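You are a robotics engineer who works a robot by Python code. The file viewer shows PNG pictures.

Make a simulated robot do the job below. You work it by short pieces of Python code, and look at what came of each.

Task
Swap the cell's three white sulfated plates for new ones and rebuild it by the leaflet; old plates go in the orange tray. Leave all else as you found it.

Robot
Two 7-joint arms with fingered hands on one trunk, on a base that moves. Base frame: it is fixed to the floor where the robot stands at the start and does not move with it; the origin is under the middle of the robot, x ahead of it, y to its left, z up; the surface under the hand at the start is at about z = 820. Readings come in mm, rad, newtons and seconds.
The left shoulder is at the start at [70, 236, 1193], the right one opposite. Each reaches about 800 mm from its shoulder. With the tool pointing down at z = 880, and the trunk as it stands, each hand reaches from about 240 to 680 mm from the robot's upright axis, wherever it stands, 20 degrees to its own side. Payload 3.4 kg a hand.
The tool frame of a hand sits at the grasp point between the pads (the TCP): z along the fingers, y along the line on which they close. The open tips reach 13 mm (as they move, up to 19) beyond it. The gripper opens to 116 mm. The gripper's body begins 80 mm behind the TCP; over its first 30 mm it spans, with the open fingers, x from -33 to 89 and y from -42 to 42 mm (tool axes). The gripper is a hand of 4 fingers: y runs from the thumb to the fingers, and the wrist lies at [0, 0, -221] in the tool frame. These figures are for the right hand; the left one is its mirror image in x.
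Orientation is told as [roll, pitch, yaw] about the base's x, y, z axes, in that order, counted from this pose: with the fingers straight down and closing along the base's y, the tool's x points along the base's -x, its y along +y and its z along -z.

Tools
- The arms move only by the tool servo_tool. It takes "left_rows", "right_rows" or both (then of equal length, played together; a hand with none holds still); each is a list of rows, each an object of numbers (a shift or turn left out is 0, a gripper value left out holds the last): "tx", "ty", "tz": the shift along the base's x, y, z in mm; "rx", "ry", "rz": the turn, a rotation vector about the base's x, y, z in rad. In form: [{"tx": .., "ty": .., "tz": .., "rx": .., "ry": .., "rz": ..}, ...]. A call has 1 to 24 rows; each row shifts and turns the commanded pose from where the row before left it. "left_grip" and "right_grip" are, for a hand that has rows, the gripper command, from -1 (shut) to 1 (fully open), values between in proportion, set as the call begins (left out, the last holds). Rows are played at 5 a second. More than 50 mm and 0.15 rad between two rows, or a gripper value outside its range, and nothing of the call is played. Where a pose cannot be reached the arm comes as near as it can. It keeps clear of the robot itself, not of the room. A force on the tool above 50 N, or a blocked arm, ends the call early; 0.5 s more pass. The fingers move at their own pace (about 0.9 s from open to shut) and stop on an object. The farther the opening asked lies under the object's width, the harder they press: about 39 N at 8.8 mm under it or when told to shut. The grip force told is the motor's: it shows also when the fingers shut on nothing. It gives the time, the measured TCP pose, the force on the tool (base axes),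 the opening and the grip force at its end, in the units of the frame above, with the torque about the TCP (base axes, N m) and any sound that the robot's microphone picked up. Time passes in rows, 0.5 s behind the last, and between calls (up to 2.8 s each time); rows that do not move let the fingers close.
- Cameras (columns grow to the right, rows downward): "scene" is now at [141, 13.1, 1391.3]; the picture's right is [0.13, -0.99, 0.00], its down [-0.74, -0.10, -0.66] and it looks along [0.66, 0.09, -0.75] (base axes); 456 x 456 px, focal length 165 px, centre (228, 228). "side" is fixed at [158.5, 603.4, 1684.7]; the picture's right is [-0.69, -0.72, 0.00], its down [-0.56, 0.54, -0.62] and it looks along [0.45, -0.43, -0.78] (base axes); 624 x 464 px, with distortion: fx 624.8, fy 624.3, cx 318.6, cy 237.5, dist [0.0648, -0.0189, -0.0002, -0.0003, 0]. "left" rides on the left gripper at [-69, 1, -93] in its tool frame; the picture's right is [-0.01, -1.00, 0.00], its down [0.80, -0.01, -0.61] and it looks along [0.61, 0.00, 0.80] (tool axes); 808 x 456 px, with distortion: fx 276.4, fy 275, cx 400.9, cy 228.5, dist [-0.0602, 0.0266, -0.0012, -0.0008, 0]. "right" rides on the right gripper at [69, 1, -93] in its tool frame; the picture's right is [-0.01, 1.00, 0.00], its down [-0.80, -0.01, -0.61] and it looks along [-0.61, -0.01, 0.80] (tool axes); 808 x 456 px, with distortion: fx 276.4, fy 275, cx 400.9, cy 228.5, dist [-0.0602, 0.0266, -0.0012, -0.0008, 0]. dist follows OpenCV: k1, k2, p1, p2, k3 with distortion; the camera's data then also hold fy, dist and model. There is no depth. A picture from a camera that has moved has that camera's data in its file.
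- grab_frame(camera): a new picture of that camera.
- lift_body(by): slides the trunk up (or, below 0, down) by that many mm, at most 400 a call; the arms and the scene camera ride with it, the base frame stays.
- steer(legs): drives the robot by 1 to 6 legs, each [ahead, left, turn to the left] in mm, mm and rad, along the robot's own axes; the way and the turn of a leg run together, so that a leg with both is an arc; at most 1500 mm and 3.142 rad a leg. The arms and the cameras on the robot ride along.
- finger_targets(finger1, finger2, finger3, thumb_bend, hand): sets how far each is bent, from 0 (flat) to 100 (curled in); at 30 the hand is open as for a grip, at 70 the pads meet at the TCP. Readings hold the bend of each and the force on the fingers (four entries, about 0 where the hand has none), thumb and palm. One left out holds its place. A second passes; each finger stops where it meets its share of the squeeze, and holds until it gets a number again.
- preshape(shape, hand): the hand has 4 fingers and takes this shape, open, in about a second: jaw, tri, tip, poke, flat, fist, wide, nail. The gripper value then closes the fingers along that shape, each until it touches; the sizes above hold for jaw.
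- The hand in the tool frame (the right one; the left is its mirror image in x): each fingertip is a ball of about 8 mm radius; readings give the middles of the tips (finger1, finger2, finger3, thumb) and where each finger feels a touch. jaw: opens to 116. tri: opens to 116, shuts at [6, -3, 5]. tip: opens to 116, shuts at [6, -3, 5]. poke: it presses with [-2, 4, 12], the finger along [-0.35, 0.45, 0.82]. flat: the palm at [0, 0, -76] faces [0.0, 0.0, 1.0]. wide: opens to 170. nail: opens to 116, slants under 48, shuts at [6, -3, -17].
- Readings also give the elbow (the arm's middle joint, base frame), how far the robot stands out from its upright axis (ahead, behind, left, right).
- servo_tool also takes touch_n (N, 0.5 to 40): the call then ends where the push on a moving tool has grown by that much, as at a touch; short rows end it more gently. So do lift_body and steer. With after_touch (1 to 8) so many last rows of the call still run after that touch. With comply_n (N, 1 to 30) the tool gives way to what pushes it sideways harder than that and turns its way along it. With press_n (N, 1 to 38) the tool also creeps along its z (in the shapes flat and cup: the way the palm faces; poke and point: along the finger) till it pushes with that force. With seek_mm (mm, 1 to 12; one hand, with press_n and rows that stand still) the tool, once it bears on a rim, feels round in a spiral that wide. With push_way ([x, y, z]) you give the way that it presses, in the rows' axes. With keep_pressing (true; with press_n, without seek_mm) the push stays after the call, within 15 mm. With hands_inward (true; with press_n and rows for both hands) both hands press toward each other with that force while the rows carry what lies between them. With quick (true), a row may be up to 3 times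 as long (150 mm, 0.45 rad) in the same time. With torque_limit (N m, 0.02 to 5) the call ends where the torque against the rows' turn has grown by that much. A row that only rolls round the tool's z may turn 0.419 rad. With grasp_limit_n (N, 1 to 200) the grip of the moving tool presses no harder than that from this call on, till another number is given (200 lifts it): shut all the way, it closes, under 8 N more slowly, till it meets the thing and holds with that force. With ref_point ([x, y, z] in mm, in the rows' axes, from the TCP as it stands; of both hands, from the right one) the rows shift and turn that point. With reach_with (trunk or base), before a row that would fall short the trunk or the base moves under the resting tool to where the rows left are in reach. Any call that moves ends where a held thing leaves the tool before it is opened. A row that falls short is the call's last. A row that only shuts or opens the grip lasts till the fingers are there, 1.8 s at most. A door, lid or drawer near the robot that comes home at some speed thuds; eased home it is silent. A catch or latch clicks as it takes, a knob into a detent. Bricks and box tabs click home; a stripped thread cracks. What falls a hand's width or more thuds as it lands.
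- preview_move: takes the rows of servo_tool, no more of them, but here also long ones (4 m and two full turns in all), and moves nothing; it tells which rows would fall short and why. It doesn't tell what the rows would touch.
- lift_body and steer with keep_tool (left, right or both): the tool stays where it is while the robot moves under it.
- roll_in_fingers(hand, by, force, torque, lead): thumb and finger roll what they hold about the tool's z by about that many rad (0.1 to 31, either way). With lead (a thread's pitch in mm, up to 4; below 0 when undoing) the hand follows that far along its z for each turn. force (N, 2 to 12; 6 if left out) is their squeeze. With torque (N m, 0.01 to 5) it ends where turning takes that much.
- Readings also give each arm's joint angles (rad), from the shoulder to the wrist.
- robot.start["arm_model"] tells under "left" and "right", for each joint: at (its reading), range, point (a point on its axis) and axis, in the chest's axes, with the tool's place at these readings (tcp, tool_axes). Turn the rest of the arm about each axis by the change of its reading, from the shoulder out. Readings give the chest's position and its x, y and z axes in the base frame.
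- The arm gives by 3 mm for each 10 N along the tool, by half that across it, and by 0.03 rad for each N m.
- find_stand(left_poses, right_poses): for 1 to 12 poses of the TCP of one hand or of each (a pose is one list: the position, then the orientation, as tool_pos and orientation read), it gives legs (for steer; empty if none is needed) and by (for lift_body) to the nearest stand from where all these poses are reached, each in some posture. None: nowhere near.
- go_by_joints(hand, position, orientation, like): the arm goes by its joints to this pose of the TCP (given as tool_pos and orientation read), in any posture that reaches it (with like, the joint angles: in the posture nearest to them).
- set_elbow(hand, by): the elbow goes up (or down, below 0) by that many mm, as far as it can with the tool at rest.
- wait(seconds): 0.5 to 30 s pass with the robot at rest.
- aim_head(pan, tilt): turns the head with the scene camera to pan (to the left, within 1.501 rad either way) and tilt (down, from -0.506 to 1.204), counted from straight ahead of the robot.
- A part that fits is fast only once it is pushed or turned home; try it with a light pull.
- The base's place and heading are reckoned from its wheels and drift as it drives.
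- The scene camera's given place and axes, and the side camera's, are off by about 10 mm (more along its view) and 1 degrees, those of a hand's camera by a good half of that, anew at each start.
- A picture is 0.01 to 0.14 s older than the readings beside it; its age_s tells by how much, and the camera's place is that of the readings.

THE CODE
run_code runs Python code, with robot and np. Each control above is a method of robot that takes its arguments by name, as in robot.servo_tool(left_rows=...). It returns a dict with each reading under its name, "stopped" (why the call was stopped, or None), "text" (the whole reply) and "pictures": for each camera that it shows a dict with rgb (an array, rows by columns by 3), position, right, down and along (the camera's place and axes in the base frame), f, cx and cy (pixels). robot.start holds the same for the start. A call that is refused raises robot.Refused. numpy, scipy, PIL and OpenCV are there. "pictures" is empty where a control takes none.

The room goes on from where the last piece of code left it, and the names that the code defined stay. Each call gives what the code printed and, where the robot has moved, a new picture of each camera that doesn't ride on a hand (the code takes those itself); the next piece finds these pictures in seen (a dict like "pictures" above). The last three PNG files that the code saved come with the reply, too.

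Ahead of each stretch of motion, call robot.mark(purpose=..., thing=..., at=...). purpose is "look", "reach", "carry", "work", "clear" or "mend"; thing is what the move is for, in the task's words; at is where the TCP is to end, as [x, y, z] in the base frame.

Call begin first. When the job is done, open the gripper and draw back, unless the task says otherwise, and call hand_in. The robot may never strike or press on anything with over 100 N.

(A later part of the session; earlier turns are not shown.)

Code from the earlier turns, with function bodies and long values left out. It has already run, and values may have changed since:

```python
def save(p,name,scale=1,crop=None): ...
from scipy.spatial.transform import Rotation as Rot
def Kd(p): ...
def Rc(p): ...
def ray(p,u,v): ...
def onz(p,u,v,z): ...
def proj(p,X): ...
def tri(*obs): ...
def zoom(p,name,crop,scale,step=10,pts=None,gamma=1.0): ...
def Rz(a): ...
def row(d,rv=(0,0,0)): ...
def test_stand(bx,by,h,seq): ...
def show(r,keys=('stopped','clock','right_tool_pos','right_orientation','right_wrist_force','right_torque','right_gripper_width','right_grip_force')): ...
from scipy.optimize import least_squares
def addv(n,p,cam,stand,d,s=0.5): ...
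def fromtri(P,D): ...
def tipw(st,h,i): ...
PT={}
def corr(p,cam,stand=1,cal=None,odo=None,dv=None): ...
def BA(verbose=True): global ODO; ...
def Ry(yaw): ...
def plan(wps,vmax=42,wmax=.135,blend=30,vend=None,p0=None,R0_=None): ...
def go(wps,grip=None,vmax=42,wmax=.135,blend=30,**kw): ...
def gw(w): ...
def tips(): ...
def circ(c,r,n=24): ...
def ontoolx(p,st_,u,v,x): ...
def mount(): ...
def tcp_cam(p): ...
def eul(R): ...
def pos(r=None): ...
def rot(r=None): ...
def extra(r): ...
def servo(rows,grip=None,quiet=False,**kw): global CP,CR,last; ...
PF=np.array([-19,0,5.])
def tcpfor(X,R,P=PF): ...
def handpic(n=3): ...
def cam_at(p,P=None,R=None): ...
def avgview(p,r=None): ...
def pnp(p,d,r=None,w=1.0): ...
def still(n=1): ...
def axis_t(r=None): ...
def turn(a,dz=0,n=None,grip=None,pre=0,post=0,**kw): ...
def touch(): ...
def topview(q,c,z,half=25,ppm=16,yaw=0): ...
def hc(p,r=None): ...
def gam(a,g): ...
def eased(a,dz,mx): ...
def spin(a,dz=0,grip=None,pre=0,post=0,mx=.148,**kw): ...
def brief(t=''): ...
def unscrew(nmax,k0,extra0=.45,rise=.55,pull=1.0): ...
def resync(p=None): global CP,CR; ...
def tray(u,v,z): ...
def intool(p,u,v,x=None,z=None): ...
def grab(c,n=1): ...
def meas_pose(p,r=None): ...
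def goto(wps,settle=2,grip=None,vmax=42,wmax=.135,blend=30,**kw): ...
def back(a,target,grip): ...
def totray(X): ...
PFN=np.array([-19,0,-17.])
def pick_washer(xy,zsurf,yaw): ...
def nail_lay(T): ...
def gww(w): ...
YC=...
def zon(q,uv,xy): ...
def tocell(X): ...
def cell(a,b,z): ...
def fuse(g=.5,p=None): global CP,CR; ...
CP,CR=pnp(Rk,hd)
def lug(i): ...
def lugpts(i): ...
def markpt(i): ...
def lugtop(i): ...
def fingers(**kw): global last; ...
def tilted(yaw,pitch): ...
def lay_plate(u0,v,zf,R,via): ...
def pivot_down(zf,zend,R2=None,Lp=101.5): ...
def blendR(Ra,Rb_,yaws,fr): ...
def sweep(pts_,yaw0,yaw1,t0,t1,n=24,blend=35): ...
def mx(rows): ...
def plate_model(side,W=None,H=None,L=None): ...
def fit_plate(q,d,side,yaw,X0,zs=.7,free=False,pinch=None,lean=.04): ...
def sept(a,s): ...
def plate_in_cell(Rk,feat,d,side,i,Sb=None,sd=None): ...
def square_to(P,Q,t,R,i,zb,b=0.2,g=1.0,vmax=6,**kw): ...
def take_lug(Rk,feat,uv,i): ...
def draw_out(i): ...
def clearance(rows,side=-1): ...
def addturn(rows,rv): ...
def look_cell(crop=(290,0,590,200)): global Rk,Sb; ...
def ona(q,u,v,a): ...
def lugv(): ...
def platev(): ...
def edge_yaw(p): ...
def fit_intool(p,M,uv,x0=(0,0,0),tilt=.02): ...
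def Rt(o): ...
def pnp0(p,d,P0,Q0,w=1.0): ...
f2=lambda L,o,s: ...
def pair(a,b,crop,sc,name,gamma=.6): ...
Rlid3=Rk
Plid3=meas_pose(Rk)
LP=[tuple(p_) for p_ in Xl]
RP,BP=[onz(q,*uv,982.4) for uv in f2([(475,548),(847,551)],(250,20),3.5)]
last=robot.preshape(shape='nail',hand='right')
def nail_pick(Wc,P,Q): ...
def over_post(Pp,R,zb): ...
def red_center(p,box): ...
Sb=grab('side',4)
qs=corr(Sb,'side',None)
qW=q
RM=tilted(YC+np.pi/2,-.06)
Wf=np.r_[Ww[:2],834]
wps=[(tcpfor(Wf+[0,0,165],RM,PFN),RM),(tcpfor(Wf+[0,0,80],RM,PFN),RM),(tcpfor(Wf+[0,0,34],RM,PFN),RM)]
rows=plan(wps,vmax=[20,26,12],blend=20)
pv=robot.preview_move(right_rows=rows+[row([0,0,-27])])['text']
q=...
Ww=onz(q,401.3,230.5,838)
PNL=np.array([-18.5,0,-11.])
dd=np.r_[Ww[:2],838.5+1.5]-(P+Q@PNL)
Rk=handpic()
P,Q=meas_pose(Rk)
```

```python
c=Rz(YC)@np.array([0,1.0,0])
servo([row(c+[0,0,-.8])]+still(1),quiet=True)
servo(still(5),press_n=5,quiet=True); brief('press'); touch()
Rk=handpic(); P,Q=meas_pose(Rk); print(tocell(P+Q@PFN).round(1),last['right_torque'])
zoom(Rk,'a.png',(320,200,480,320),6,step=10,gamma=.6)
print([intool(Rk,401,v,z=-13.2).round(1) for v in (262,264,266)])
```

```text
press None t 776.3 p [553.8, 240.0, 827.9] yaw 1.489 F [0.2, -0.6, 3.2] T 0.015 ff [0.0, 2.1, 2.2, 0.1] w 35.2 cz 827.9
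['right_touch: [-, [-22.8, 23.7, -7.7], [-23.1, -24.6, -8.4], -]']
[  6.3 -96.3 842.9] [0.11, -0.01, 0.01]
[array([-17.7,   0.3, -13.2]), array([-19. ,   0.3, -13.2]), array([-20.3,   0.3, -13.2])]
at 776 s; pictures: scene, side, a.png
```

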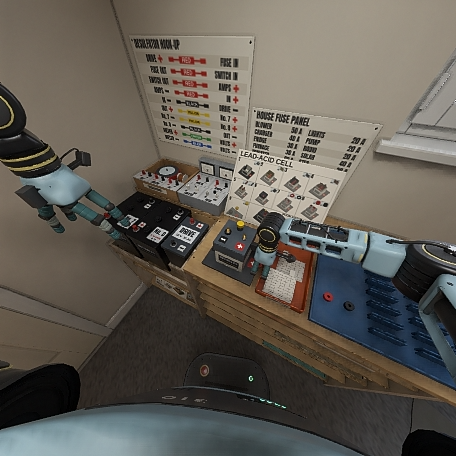

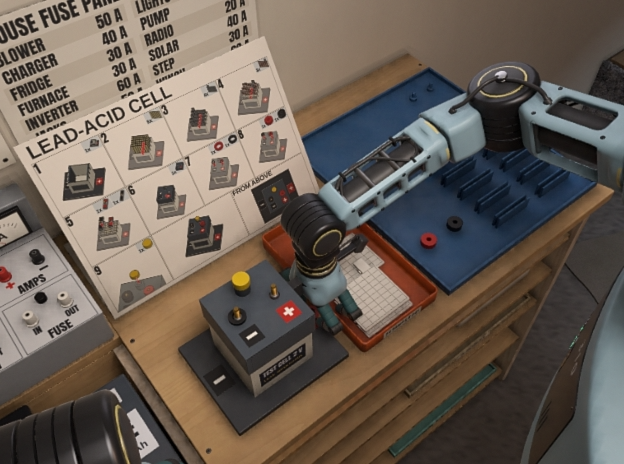

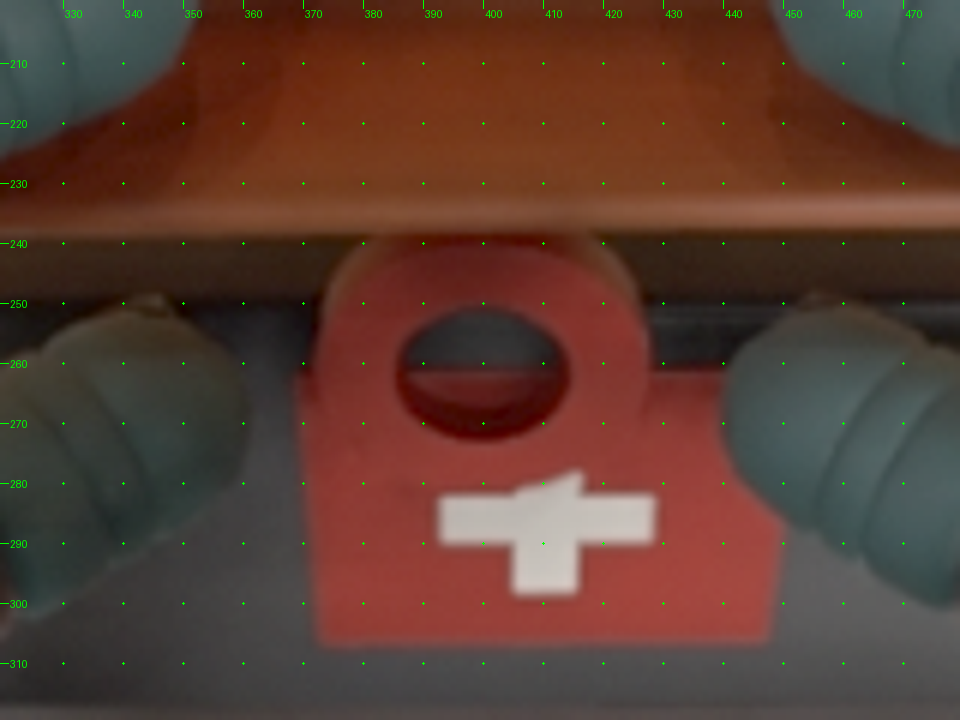

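```python
servo(still(7),grip=-1,press_n=5,grasp_limit_n=8,quiet=True); brief('shut'); touch(); tips()
Rg=handpic(1); zoom(Rg,'b.png',(320,200,480,320),6,step=10,gamma=.6)
if 15<last['right_fingertips'][1][1]-last['right_fingertips'][2][1]-8:
    servo(still(1)+[row([0,0,2]),row([0,0,4]),row([0,0,6]),row([0,0,6])],quiet=True); brief('lift'); touch(); tips()
Rk=handpic(2); zoom(Rk,'a.png',(320,200,480,320),6,step=10,gamma=.6)
```

```text
shut None t 779.3 p [554.8, 240.0, 825.1] yaw 1.492 F [-0.1, -0.5, 5.4] T -0.011 ff [0.0, 4.3, 4.3, 0.1] w 4.6 cz 825.1
['right_touch: [-, [-19.6, 12.0, -14.5], [-17.8, -11.8, -15.4], -]']
tips [[18.9, 7.2, -19.1], [-19.1, 16.0, -19.7], [-18.9, -15.5, -19.2], [19.4, -5.8, -17.3]] bend [76.0, 71.0, 71.0, 55.0] ff [0.0, 4.3, 4.3, 0.1, 0.0, 0.0]
lift None t 780.9 p [554.6, 240.0, 842.7] yaw 1.492 F [-0.8, 0.5, 0.0] T -0.016 ff [0.1, 4.6, 4.3, 0.0] w 1.1 cz 843.1
['right_touch: [-, [-19.2, 11.7, -10.5], [-18.5, -11.3, -10.3], -]']
tips [[19.1, 7.9, -17.9], [-18.7, 14.0, -18.4], [-18.7, -14.1, -18.0], [19.0, -4.9, -18.5]] bend [76.0, 71.0, 72.0, 56.0] ff [0.1, 4.6, 4.3, 0.0, 0.0, 0.0]
at 781 s; pictures: scene, side, b.png, a.png
```

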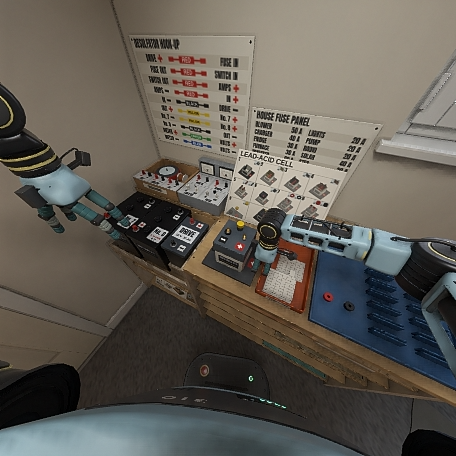

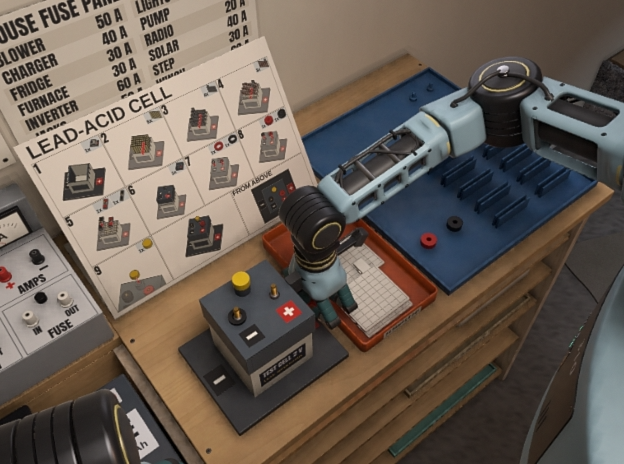

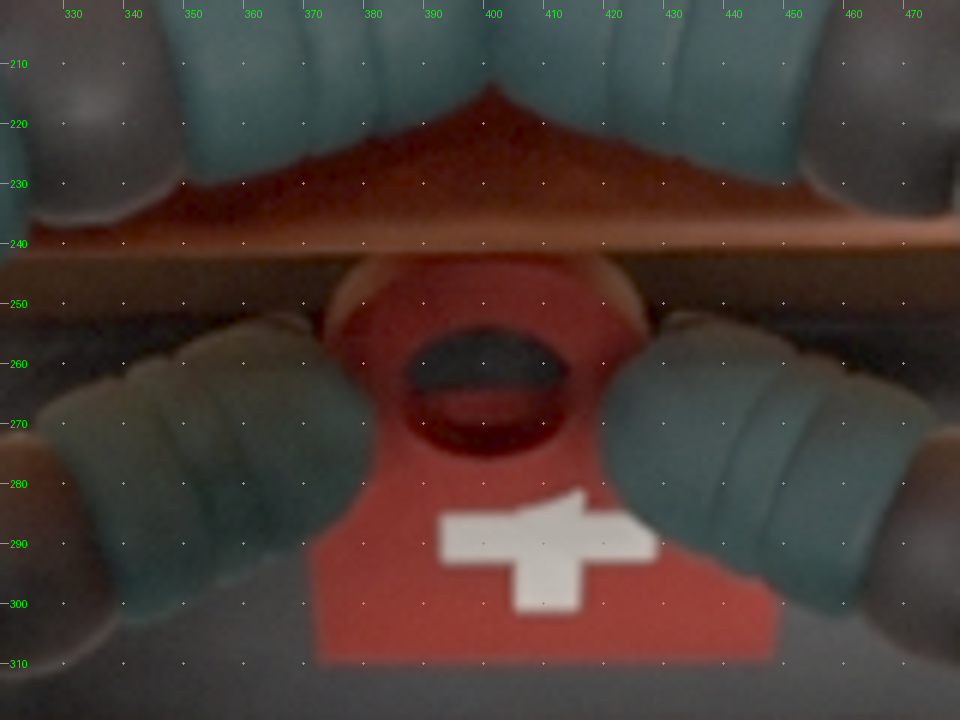

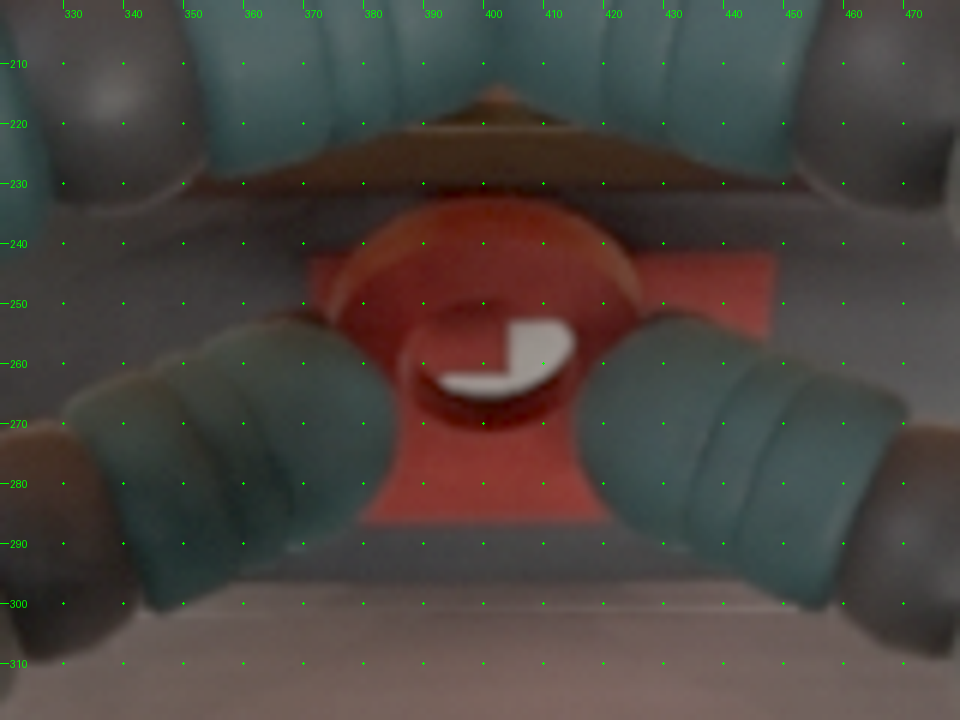

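```python
RR2=tilted(np.radians(74),-.06); WT=intool(Rk,401.2,260.5,z=-10.5); print(WT)
e_=over_post(RP,RR2,989.5)
robot.mark(purpose='mend',thing='red washer',at=over_post(RP,RR2,961).tolist())
goto([(np.r_[pos()[:2],e_[2]+12],None),(e_+[0,0,10],RR2),(e_,RR2)],vmax=[18,13,5],blend=18,settle=0,quiet=True); brief('over'); touch()
Rk=handpic(2); P,Q=meas_pose(Rk); q=cam_at(Rk,P,Q)
zoom(Rk,'a.png',(300,160,500,340),5,step=10,gamma=.6,pts=proj(q,np.array([RP,np.r_[RP[:2],961],BP]))); zoom(Rk,'c.png',(250,0,600,350),3,step=20,gamma=.6,pts=proj(q,np.array(LP)))
```

```text
[-19.41176551   0.41084566 -10.5       ]
over None t 784.9 p [549.7, 306.1, 983.7] yaw 1.296 F [1.0, -0.6, 0.2] T 0.031 ff [0.0, 0.1, 0.0, 0.0] w 0.0 cz 984.2
[]
at 785 s; pictures: scene, side, a.png, c.png
```

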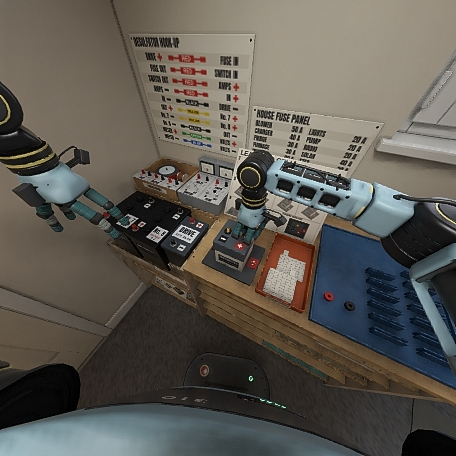

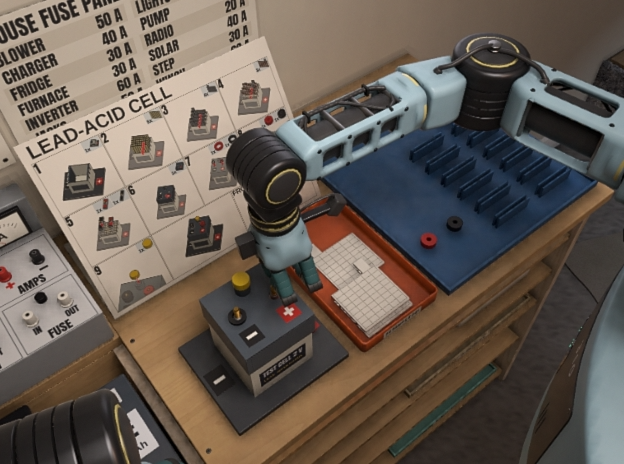

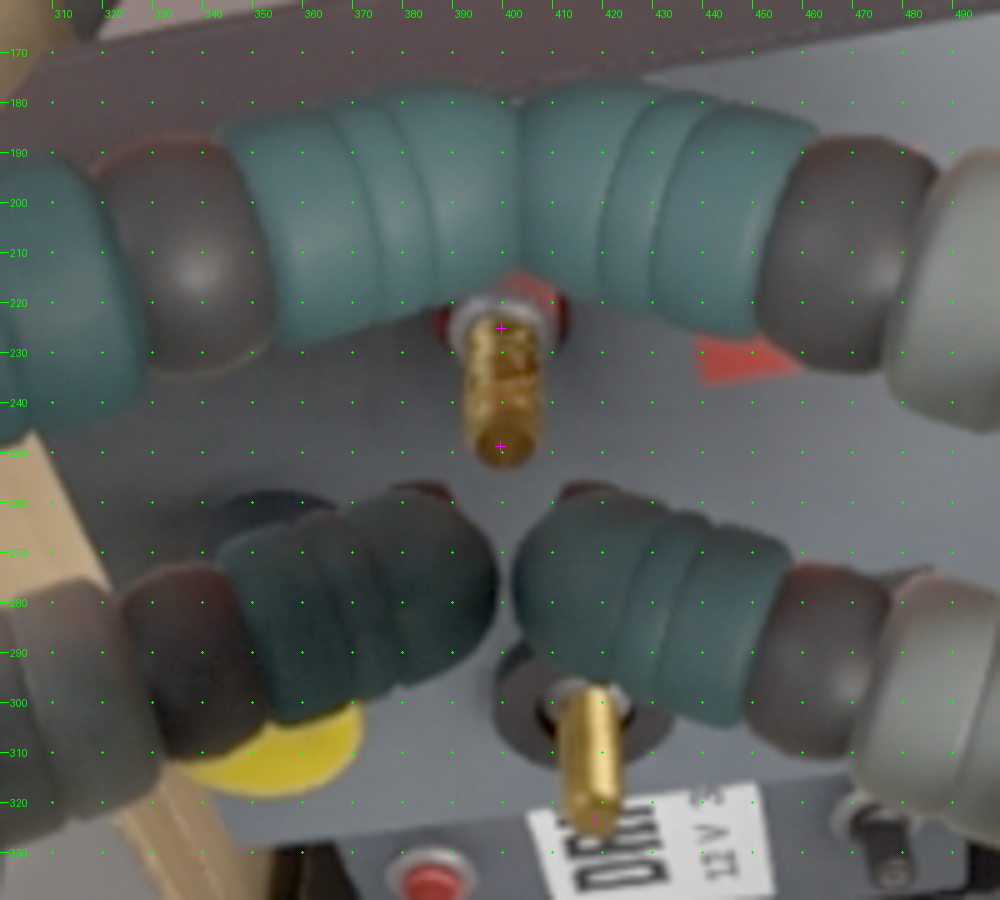

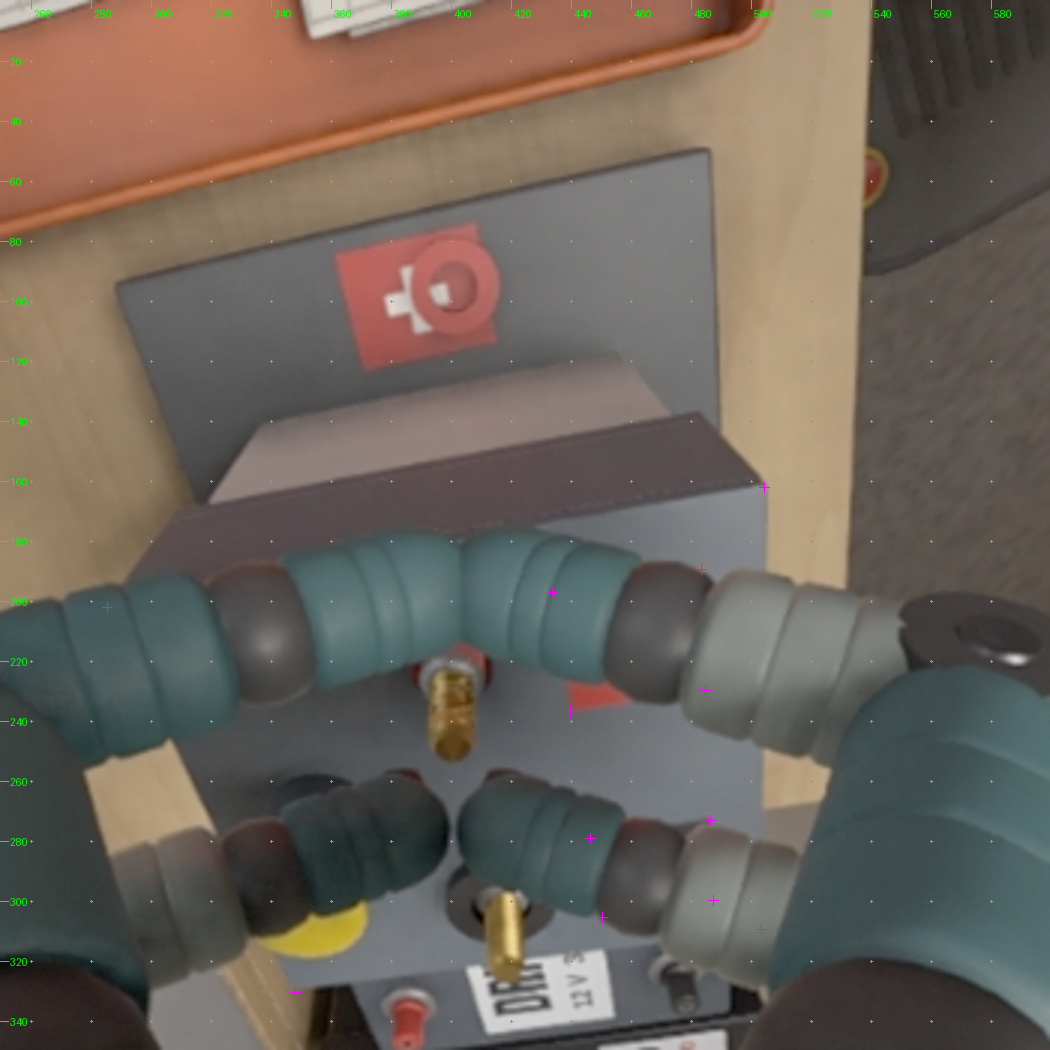

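```python
Rk=handpic(4)
P,Q=pnp(Rk,{LP[8]:(504.5,160.7),LP[3]:(439.5,236.3),tuple(RP):(400.3,248.5),tuple(BP):(417.5,322.5),'baseBR':(288.3,94),'baseFR':(486,48.8)}); q=cam_at(Rk,P,Q)
Ww=onz(q,401.2,94.5,838); print(tocell(Ww).round(1),[tocell(onz(q,*uv,834)).round(1) for uv in [(288.3,94),(486,48.8)]],[tocell(onz(q,*uv,846)).round(1) for uv in [(250,76.5),(380,42.5),(490,12)]])
zoom(Rk,'a.png',(350,60,440,130),10,step=10,gamma=.8,pts=proj(q,circ(Ww,12.5,12)))
F1=np.array([19,66,5.])
RD=Rz(YC)@Rot.from_euler('x',-.14).as_matrix()@Rz(-YC)@tilted(YC,.17)
for nm,p_ in [('f2',[-19,66,5]),('f3',[-19,-66,5]),('th',[19,-66,5]),('cam',[69,0,-93]),('palm+',[0,42,-80]),('wrist',[0,0,-221])]:
    print(nm,tocell(Ww+[0,0,4.7]+RD@(np.array(p_)-F1)).round(0))
wps=[(pos()+[0,-35,22],tilted(.9,0)),(tcpfor(Ww+[0,-8,135],RD,F1),RD),(tcpfor(Ww+[0,0,70],RD,F1),RD),(tcpfor(Ww+[0,0,28],RD,F1),RD)]
rows=plan(wps,vmax=[20,30,24,12],blend=20); print(len(rows),robot.preview_move(right_rows=rows[:22]+[row([0,0,-24]),row(cell(78,-95,0)-cell(-10,-79,0))])['text'])
```

```text
pnp shift [ 0.0789  0.2591  0.2954 -0.0001 -0.0004 -0.0004] res 1.1
[-10.2 -79.5 838. ] [array([ 84.1, -98.9, 834. ]), array([-82.5, -99.1, 834. ])] [array([ 104.2, -117.9,  846. ]), array([  -2. , -118.8,  846. ]), array([ -83.1, -121.7,  846. ])]
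f2 [ 27. -79. 849.]
f3 [  27. -209.  867.]
th [ -10. -210.  861.]
cam [ -76. -133.  939.]
palm+ [ -6. -91. 932.]
wrist [ -30. -113. 1076.]
18 every row is in reach
right fingertips at the last pose, as now bent (base frame): [[618.0, 198.0, 870.0], [655.0, 198.0, 880.0], [654.0, 182.0, 883.0], [617.0, 188.0, 872.0]]
at 785 s; pictures: scene, side, a.png
```

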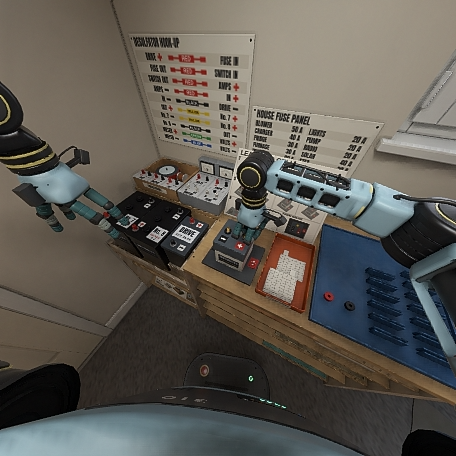

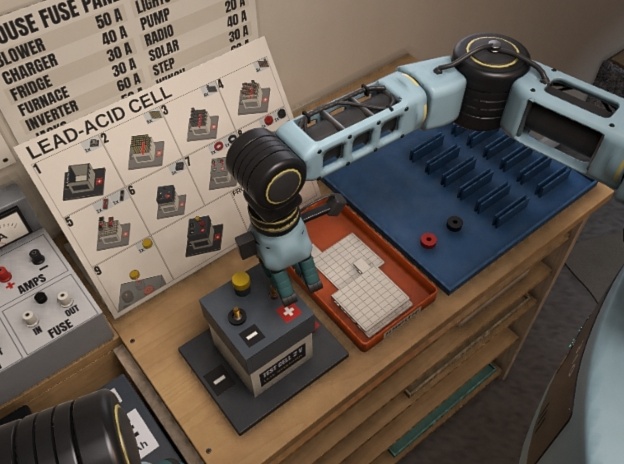

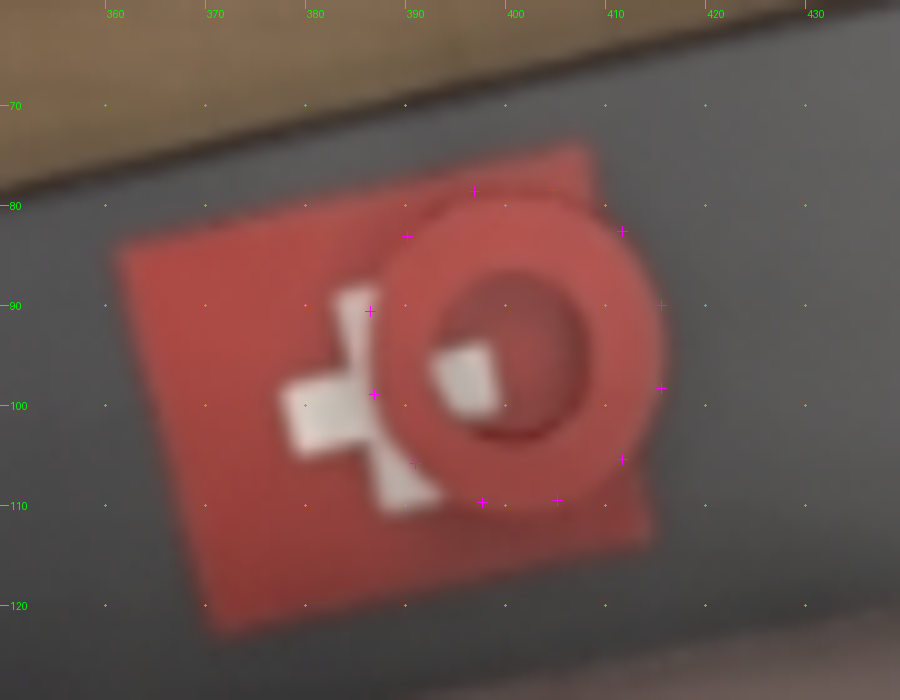

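```python
robot.mark(purpose='mend',thing='red washer',at=tcpfor(Ww+[0,0,4.7],RD,F1).tolist())
servo(rows,grip=1,grasp_limit_n=200,quiet=True); brief('over')
last=robot.preshape(shape='tip',hand='right'); extra(last); tips()
Rk=handpic(); P,Q=meas_pose(Rk); q=cam_at(Rk,P,Q); F1=np.array(last['right_fingertips'][0]); print(tocell(P+Q@F1))
zoom(Rk,'a.png',(440,60,660,280),4.5,step=10,gamma=.6,pts=proj(q,np.vstack([circ(Ww,12.5,12),P+Q@F1,PT['base+'],PT['baseBR']])))
```

```text
over None t 788.8 p [552.7, 210.9, 882.9] yaw -0.062 F [0.2, 0.6, 0.5] T -0.022 ff [0.0, 0.0, 0.0, 0.0] w 115.3 cz 883.3
tips [[18.7, 66.4, 5.0], [-19.3, 66.3, 4.4], [-18.5, -66.2, 4.1], [18.8, -65.7, 4.9]] bend [30.0, 30.0, 30.0, 30.0] ff [0.0, 0.0, 0.0, 0.0, 0.0, 0.1]
[-10.40602975 -79.90817098 865.65442722]
at 790 s; pictures: scene, side, a.png
```

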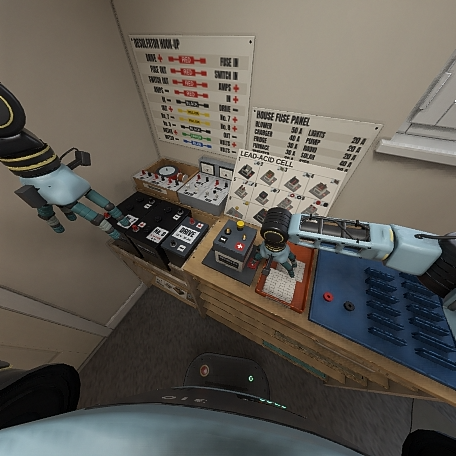

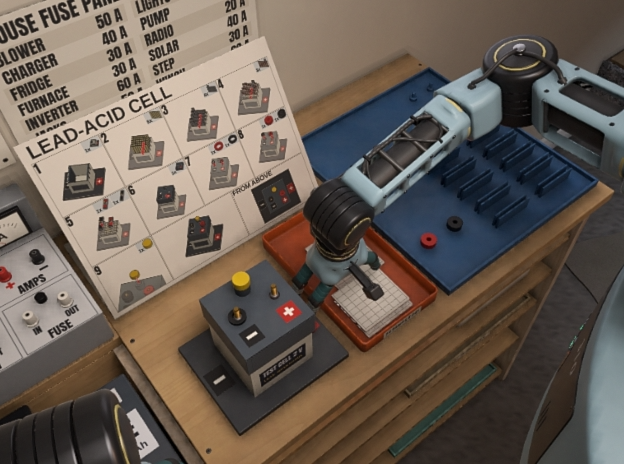

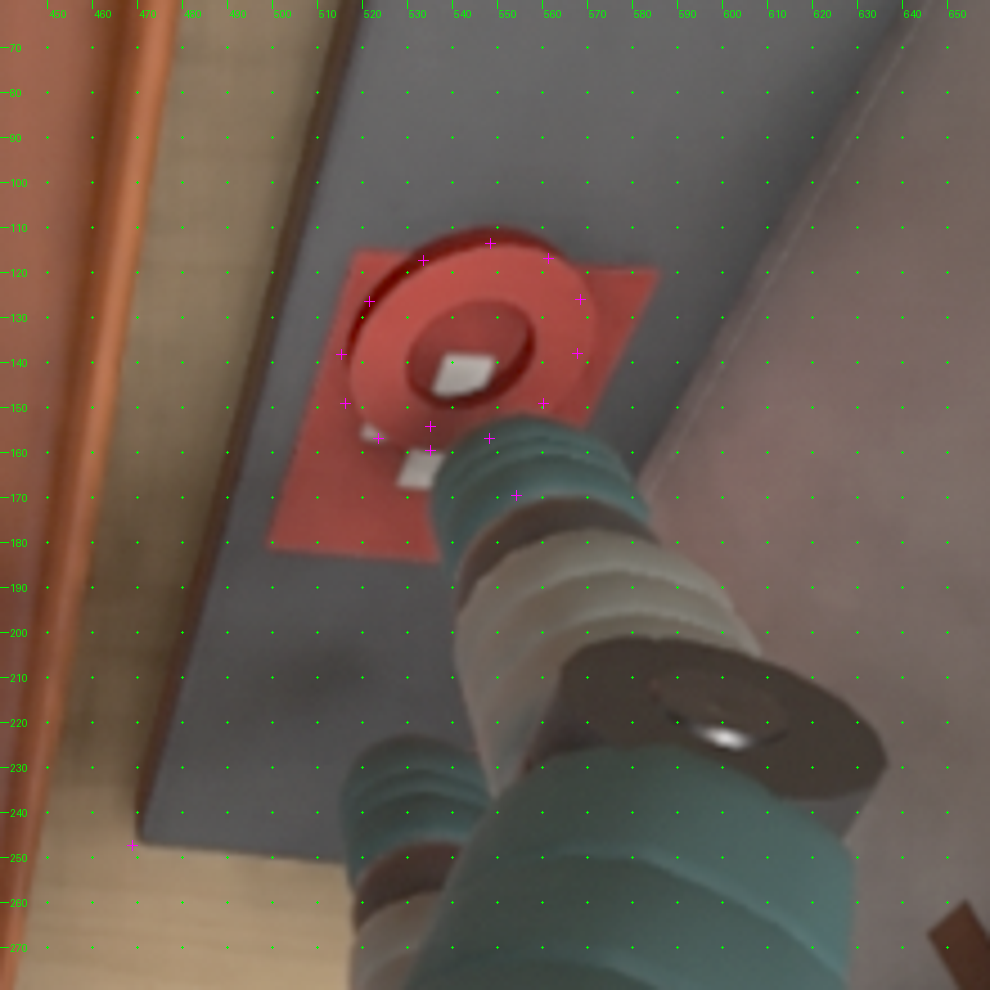

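```python
Ww=onz(q,544.2,138.2,838); print(tocell(Ww).round(1),tocell(onz(q,469.7,246.3,834)).round(1))
dd=np.r_[Ww[:2],844]-(P+Q@F1); print(dd.round(1))
go([(pos()+dd,None)],vmax=7,touch_n=2.5,quiet=True); brief('down')
servo(still(4),press_n=3,push_way=[0,0,-1],quiet=True); brief('press'); touch()
Rg=handpic(2); P,Q=meas_pose(Rg); tp=P+Q@F1; print(tocell(tp).round(1)); zoom(Rg,'b.png',(440,60,660,280),4.5,step=10,gamma=.6)
if abs(tp[2]-842.5)<2.5 and last['right_finger forces'][1]<1:
    mv=cell(66,-92.5,0)-np.r_[tp[:2],0]; w=np.array([.4,.8]+[1]*11+[.7,.35]); w/=w.sum()
    robot.mark(purpose='mend',thing='red washer',at=(pos()+mv).tolist())
    servo([row(mv*k) for k in w]+still(1),press_n=3,push_way=[0,0,-1],quiet=True); brief('slid'); touch()
Rk=handpic(); P,Q=meas_pose(Rk); q=cam_at(Rk,P,Q); print(tocell(P+Q@F1).round(1))
zoom(Rk,'a.png',(440,60,660,280),4.5,step=10,gamma=.6,pts=proj(q,np.vstack([circ(np.r_[(P+Q@F1)[:2],838],12.5,12),PT['baseBR']])))
```

```text
[-10.3 -78.1 838. ] [ 83.  -98.9 834. ]
[  0.3   1.8 -21.7]
["stopped in row 5 (right hand): the force on the tool changed by as much as was asked; the commanded pose now lies on the row's line, as far along as the tool got"]
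down stopped in row 5 (right hand): the force on the tool changed by as much as was asked; the commanded pose now lies on the row's line, as far along as the tool got t 791.5 p [553.8, 212.6, 862.9] yaw -0.062 F [0.3, -1.2, 0.0] T -0.007 ff [0.0, 0.0, 0.1, 0.0] w 115.3 cz 862.9
press None t 792.9 p [552.6, 213.4, 861.1] yaw -0.063 F [0.4, -1.2, 4.1] T 0.003 ff [4.2, 0.1, 0.0, 0.1] w 115.3 cz 861.1
['right_touch: [[16.6, 72.2, 10.7], -, -, -]']
[-10.2 -78.2 844.2]
slid None t 796.4 p [628.1, 192.7, 860.6] yaw -0.06 F [0.7, 0.7, 3.4] T 0.035 ff [3.8, 0.0, 0.1, 0.2] w 115.3 cz 860.6
['right_touch: [[15.1, 71.9, 10.2], -, -, -]']
[ 66.4 -92.5 844. ]
at 796 s; pictures: scene, side, b.png, a.png
```

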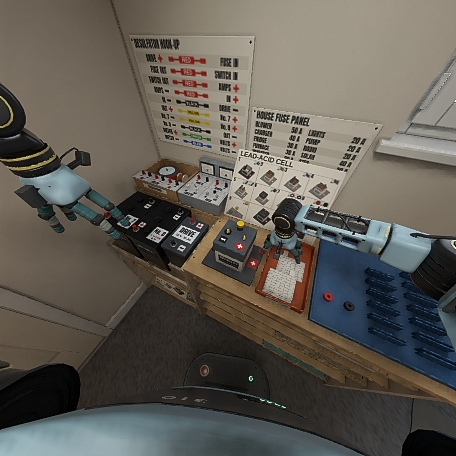

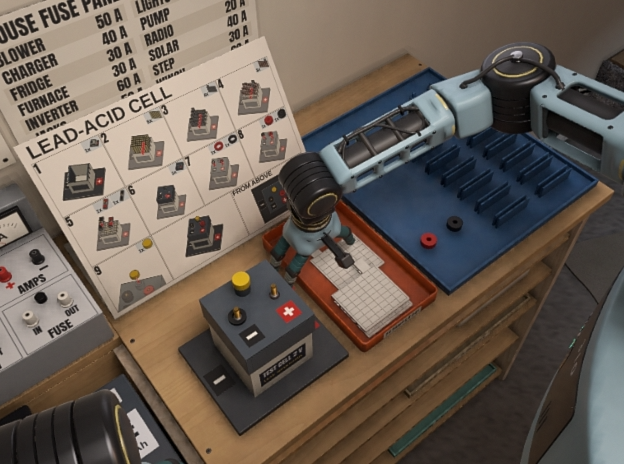

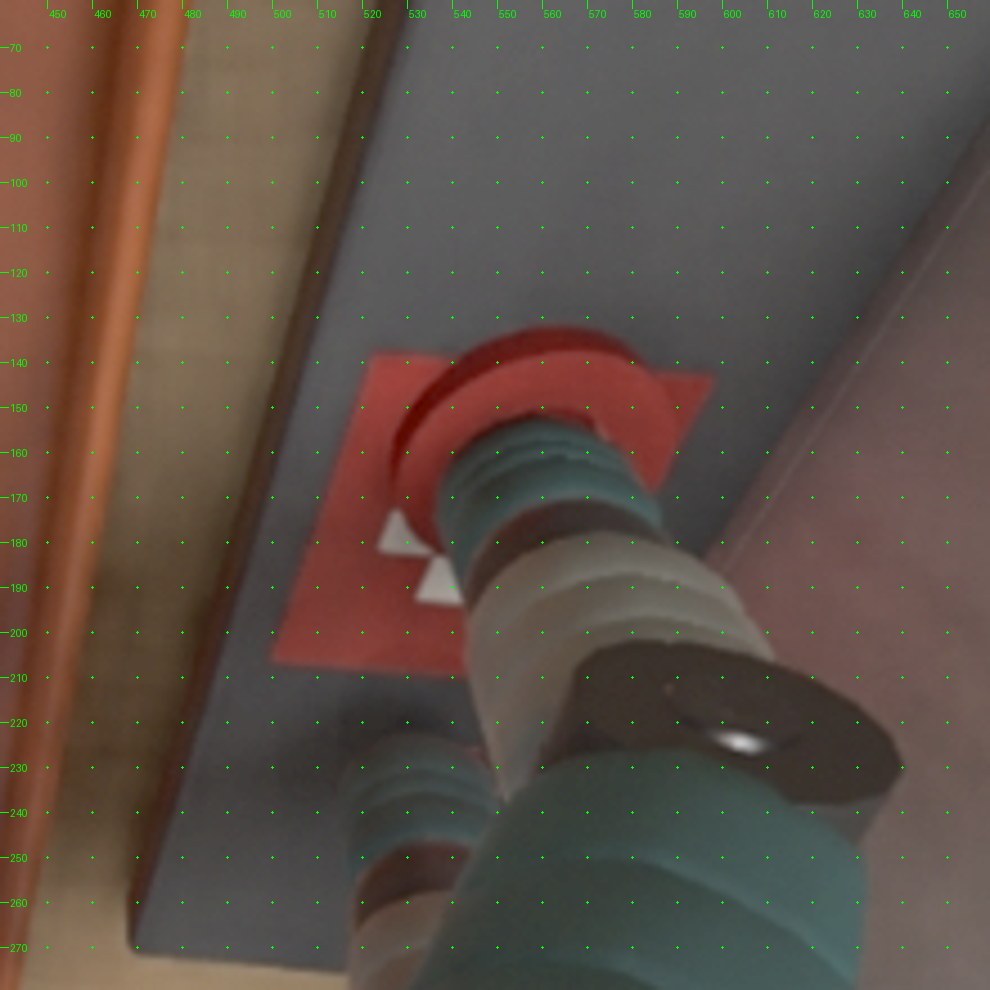

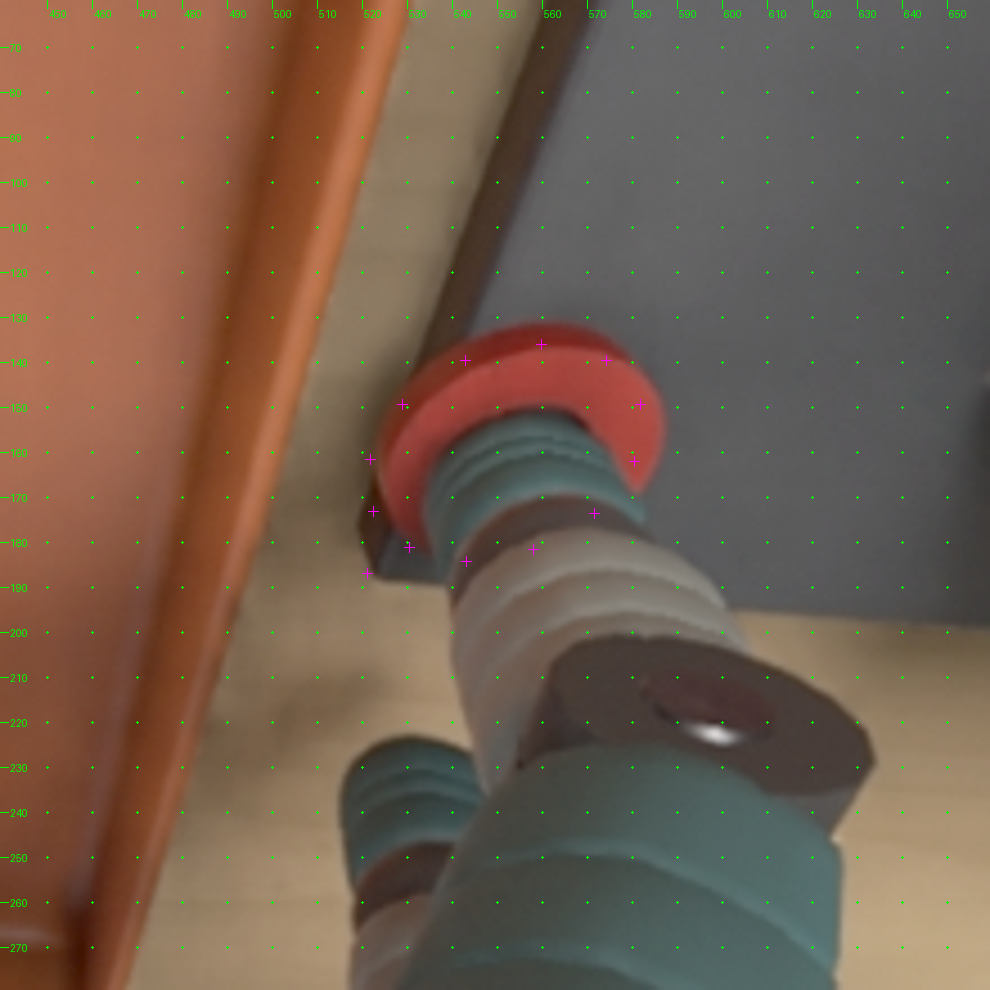

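```python
def fit_circle(q,uvs,z,r=12.5):
    X=np.array([onz(q,*uv,z) for uv in uvs])[:,:2]
    s=least_squares(lambda c:np.linalg.norm(X-c,axis=1)-r,X.mean(0)); return np.r_[s.x,z],s.fun.round(1)
wc,res=fit_circle(q,[(524,165.7),(535,148.4),(560.6,136.6),(581.7,142.8),(587.3,155),(581.7,168.4),(530.6,178.4)],838)
cn=tocell(onz(q,523.3,188,834)); print(tocell(wc).round(1),res,cn.round(1),[tocell(onz(q,*uv,834)).round(1) for uv in [(572.4,59.5),(544,131.7),(659,199)]])
tg=cn[:2]+[-6.8,3.9]; e=tg-tocell(wc)[:2]; print(e)
mv=Rz(YC)@np.r_[e,0]
if np.linalg.norm(e)<14:
    robot.mark(purpose='mend',thing='red washer',at=(pos()+mv).tolist())
    servo([row(mv*k) for k in (.2,.25,.25,.2,.1)]+still(2),press_n=2.5,push_way=[0,0,-1],quiet=True); brief('slid'); touch()
Rk=handpic(); P,Q=meas_pose(Rk); q=cam_at(Rk,P,Q); print(tocell(P+Q@F1).round(1))
zoom(Rk,'a.png',(480,100,640,220),6,step=10,gamma=.6,pts=proj(q,np.vstack([circ(cell(*tg,838),12.5,12),cell(*cn)])))
```

```text
[ 66.4 -90.6 838. ] [ 0.6 -0.1  0.  -0.1  0.2  0.2 -0.2] [ 85.  -98.1 834. ] [array([ 26.9, -98.7, 834. ]), array([ 54.5, -98.8, 834. ]), array([ 85. , -32.1, 834. ])]
[11.74612728 -3.64825403]
slid None t 798.0 p [638.7, 186.3, 861.2] yaw -0.061 F [0.0, 0.5, 2.7] T 0.01 ff [3.4, 0.1, 0.0, 0.0] w 115.1 cz 861.2
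['right_touch: [[14.4, 71.2, 9.1], -, -, -]']
[ 77.8 -97.8 844.3]
at 798 s; pictures: scene, side, a.png
```

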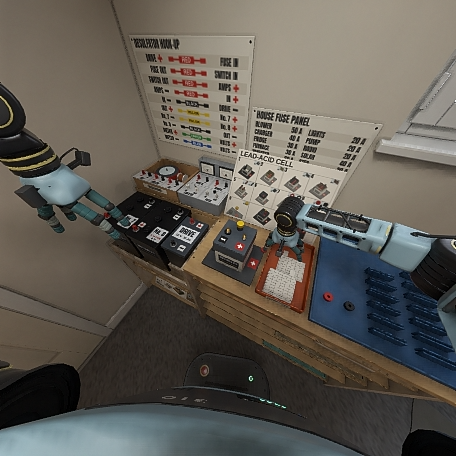

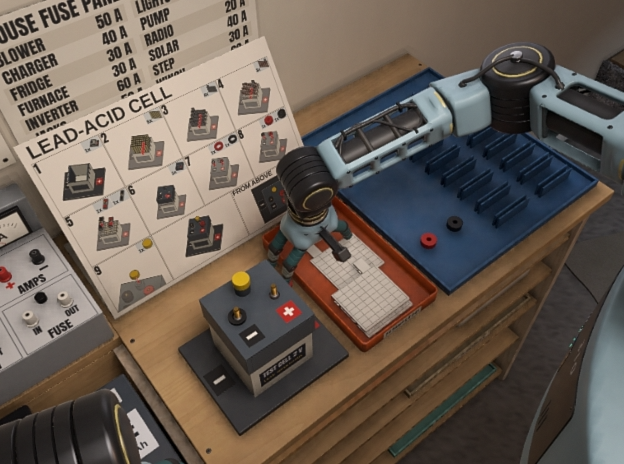

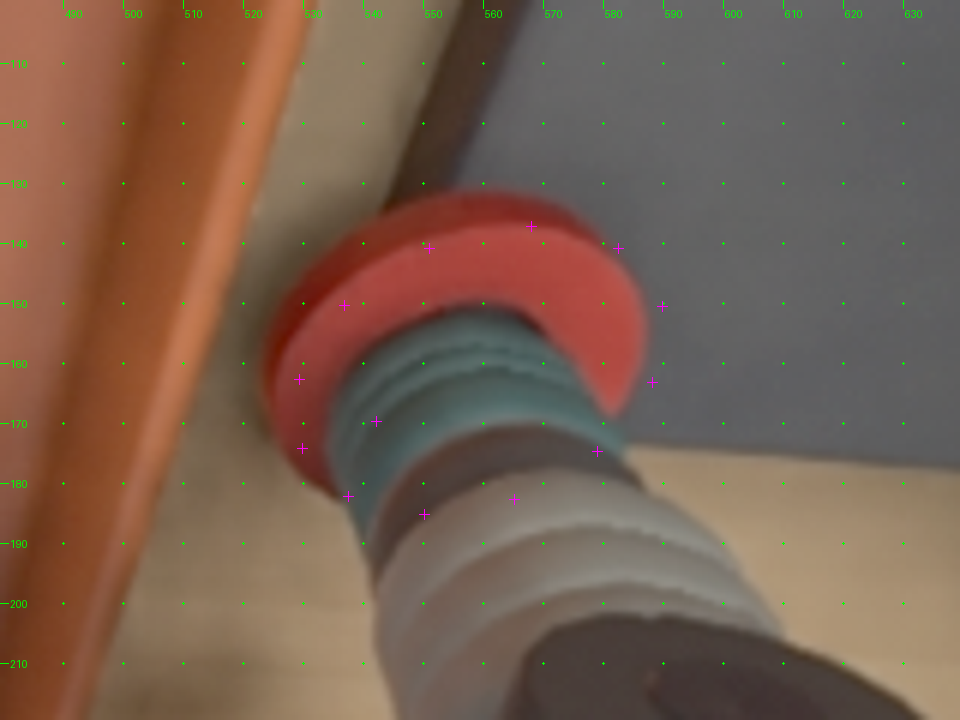

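```python
wc,res=fit_circle(q,[(525.3,166.2),(536.2,148.7),(564.5,136.8),(582.8,143.2),(587.5,154.5),(583.2,167)],838)
print(tocell(wc).round(1),res,[tocell(onz(q,*uv,834)).round(1) for uv in [(567.8,99.5),(554.8,130.3),(583.7,173.8),(638.7,177.8)]])
```

```text
[ 78.2 -95.5 838. ] [ 0.3 -0.2  0.1  0.   0.1  0. ] [array([ 52.2, -99.9, 834. ]), array([ 65.1, -99.9, 834. ]), array([ 85.4, -78.7, 834. ]), array([ 85.2, -53.7, 834. ])]
at 798 s; pictures: none, as the robot has not moved
```

```python
fuse(.5,Rk)
RX=Rz(YC)@Rot.from_euler('y',.19).as_matrix()@Rz(-YC)@tilted(YC+np.pi/2,-.11)
Wc=wc.copy(); cc=np.r_[Wc[:2],837.7]+Rz(YC)@np.array([-1.2,0,0])
for nm,p_ in [('f2',[-19,24.5,5]),('f3',[-19,-24.5,5]),('f1',[19,24.5,5]),('th',[19,-24.5,5]),('cam',[69,0,-93]),('palm',[-33,42,-120]),('wrist',[0,0,-221])]:
    print(nm,tocell(cc+RX@(np.array(p_)-PF)).round(1))
robot.mark(purpose='mend',thing='red washer',at=tcpfor(cc,RX,PF).tolist())
servo([row([0,0,2]),row([0,0,5]),row([0,0,9]),row([0,0,10])],quiet=True); brief('lifted')
wps=[(np.array([634,196,905.]),RX),(tcpfor(cc+[0,0,58],RX,PF),RX),(tcpfor(cc+[0,0,27],RX,PF),RX)]
rows=plan(wps,vmax=[20,18,11],blend=12); pv=robot.preview_move(right_rows=rows[:23]+[row([0,0,-28])])['text']; print(len(rows),pv)
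if 'every row is in reach' in pv:
    servo(rows+still(1),grip=gw(34),quiet=True); brief('over'); tips()
    Rk=handpic(); P,Q=meas_pose(Rk); q=cam_at(Rk,P,Q); print(tocell(P+Q@PF).round(1))
    zoom(Rk,'a.png',(300,120,520,300),5,step=10,gamma=.6,pts=proj(q,circ(Wc,12.5,12)))
```

```text
f2 [ 52.9 -95.5 842.3]
f3 [101.1 -95.5 833.1]
f1 [  53.7 -133.3  846.4]
th [ 101.8 -133.3  837.2]
cam [  97.2 -172.2  942.8]
palm [ 58.9 -67.9 966.1]
wrist [ 119.8  -89.6 1060.3]
lifted None t 799.3 p [639.1, 186.1, 886.5] yaw -0.06 F [0.3, -0.8, 0.6] T -0.005 ff [0.0, 0.1, 0.0, 0.0] w 115.4 cz 887.2
19 every row is in reach
right fingertips at the last pose, as now bent (base frame): [[560.0, 223.0, 851.0], [562.0, 260.0, 848.0], [691.0, 249.0, 824.0], [688.0, 212.0, 827.0]]
over None t 803.4 p [625.9, 235.5, 870.6] yaw 1.506 F [-0.3, 0.2, 0.0] T -0.026 ff [0.0, 0.0, 0.0, 0.1] w 32.8 cz 871.6
tips [[18.5, 25.1, 5.2], [-18.8, 25.2, 4.8], [-18.8, -25.0, 4.4], [19.6, -25.7, 5.9]] bend [59.0, 58.0, 58.0, 59.0] ff [0.0, 0.0, 0.0, 0.1, 0.1, 0.1]
[ 77.1 -96.3 863.1]
at 803 s; pictures: scene, side, a.png
```

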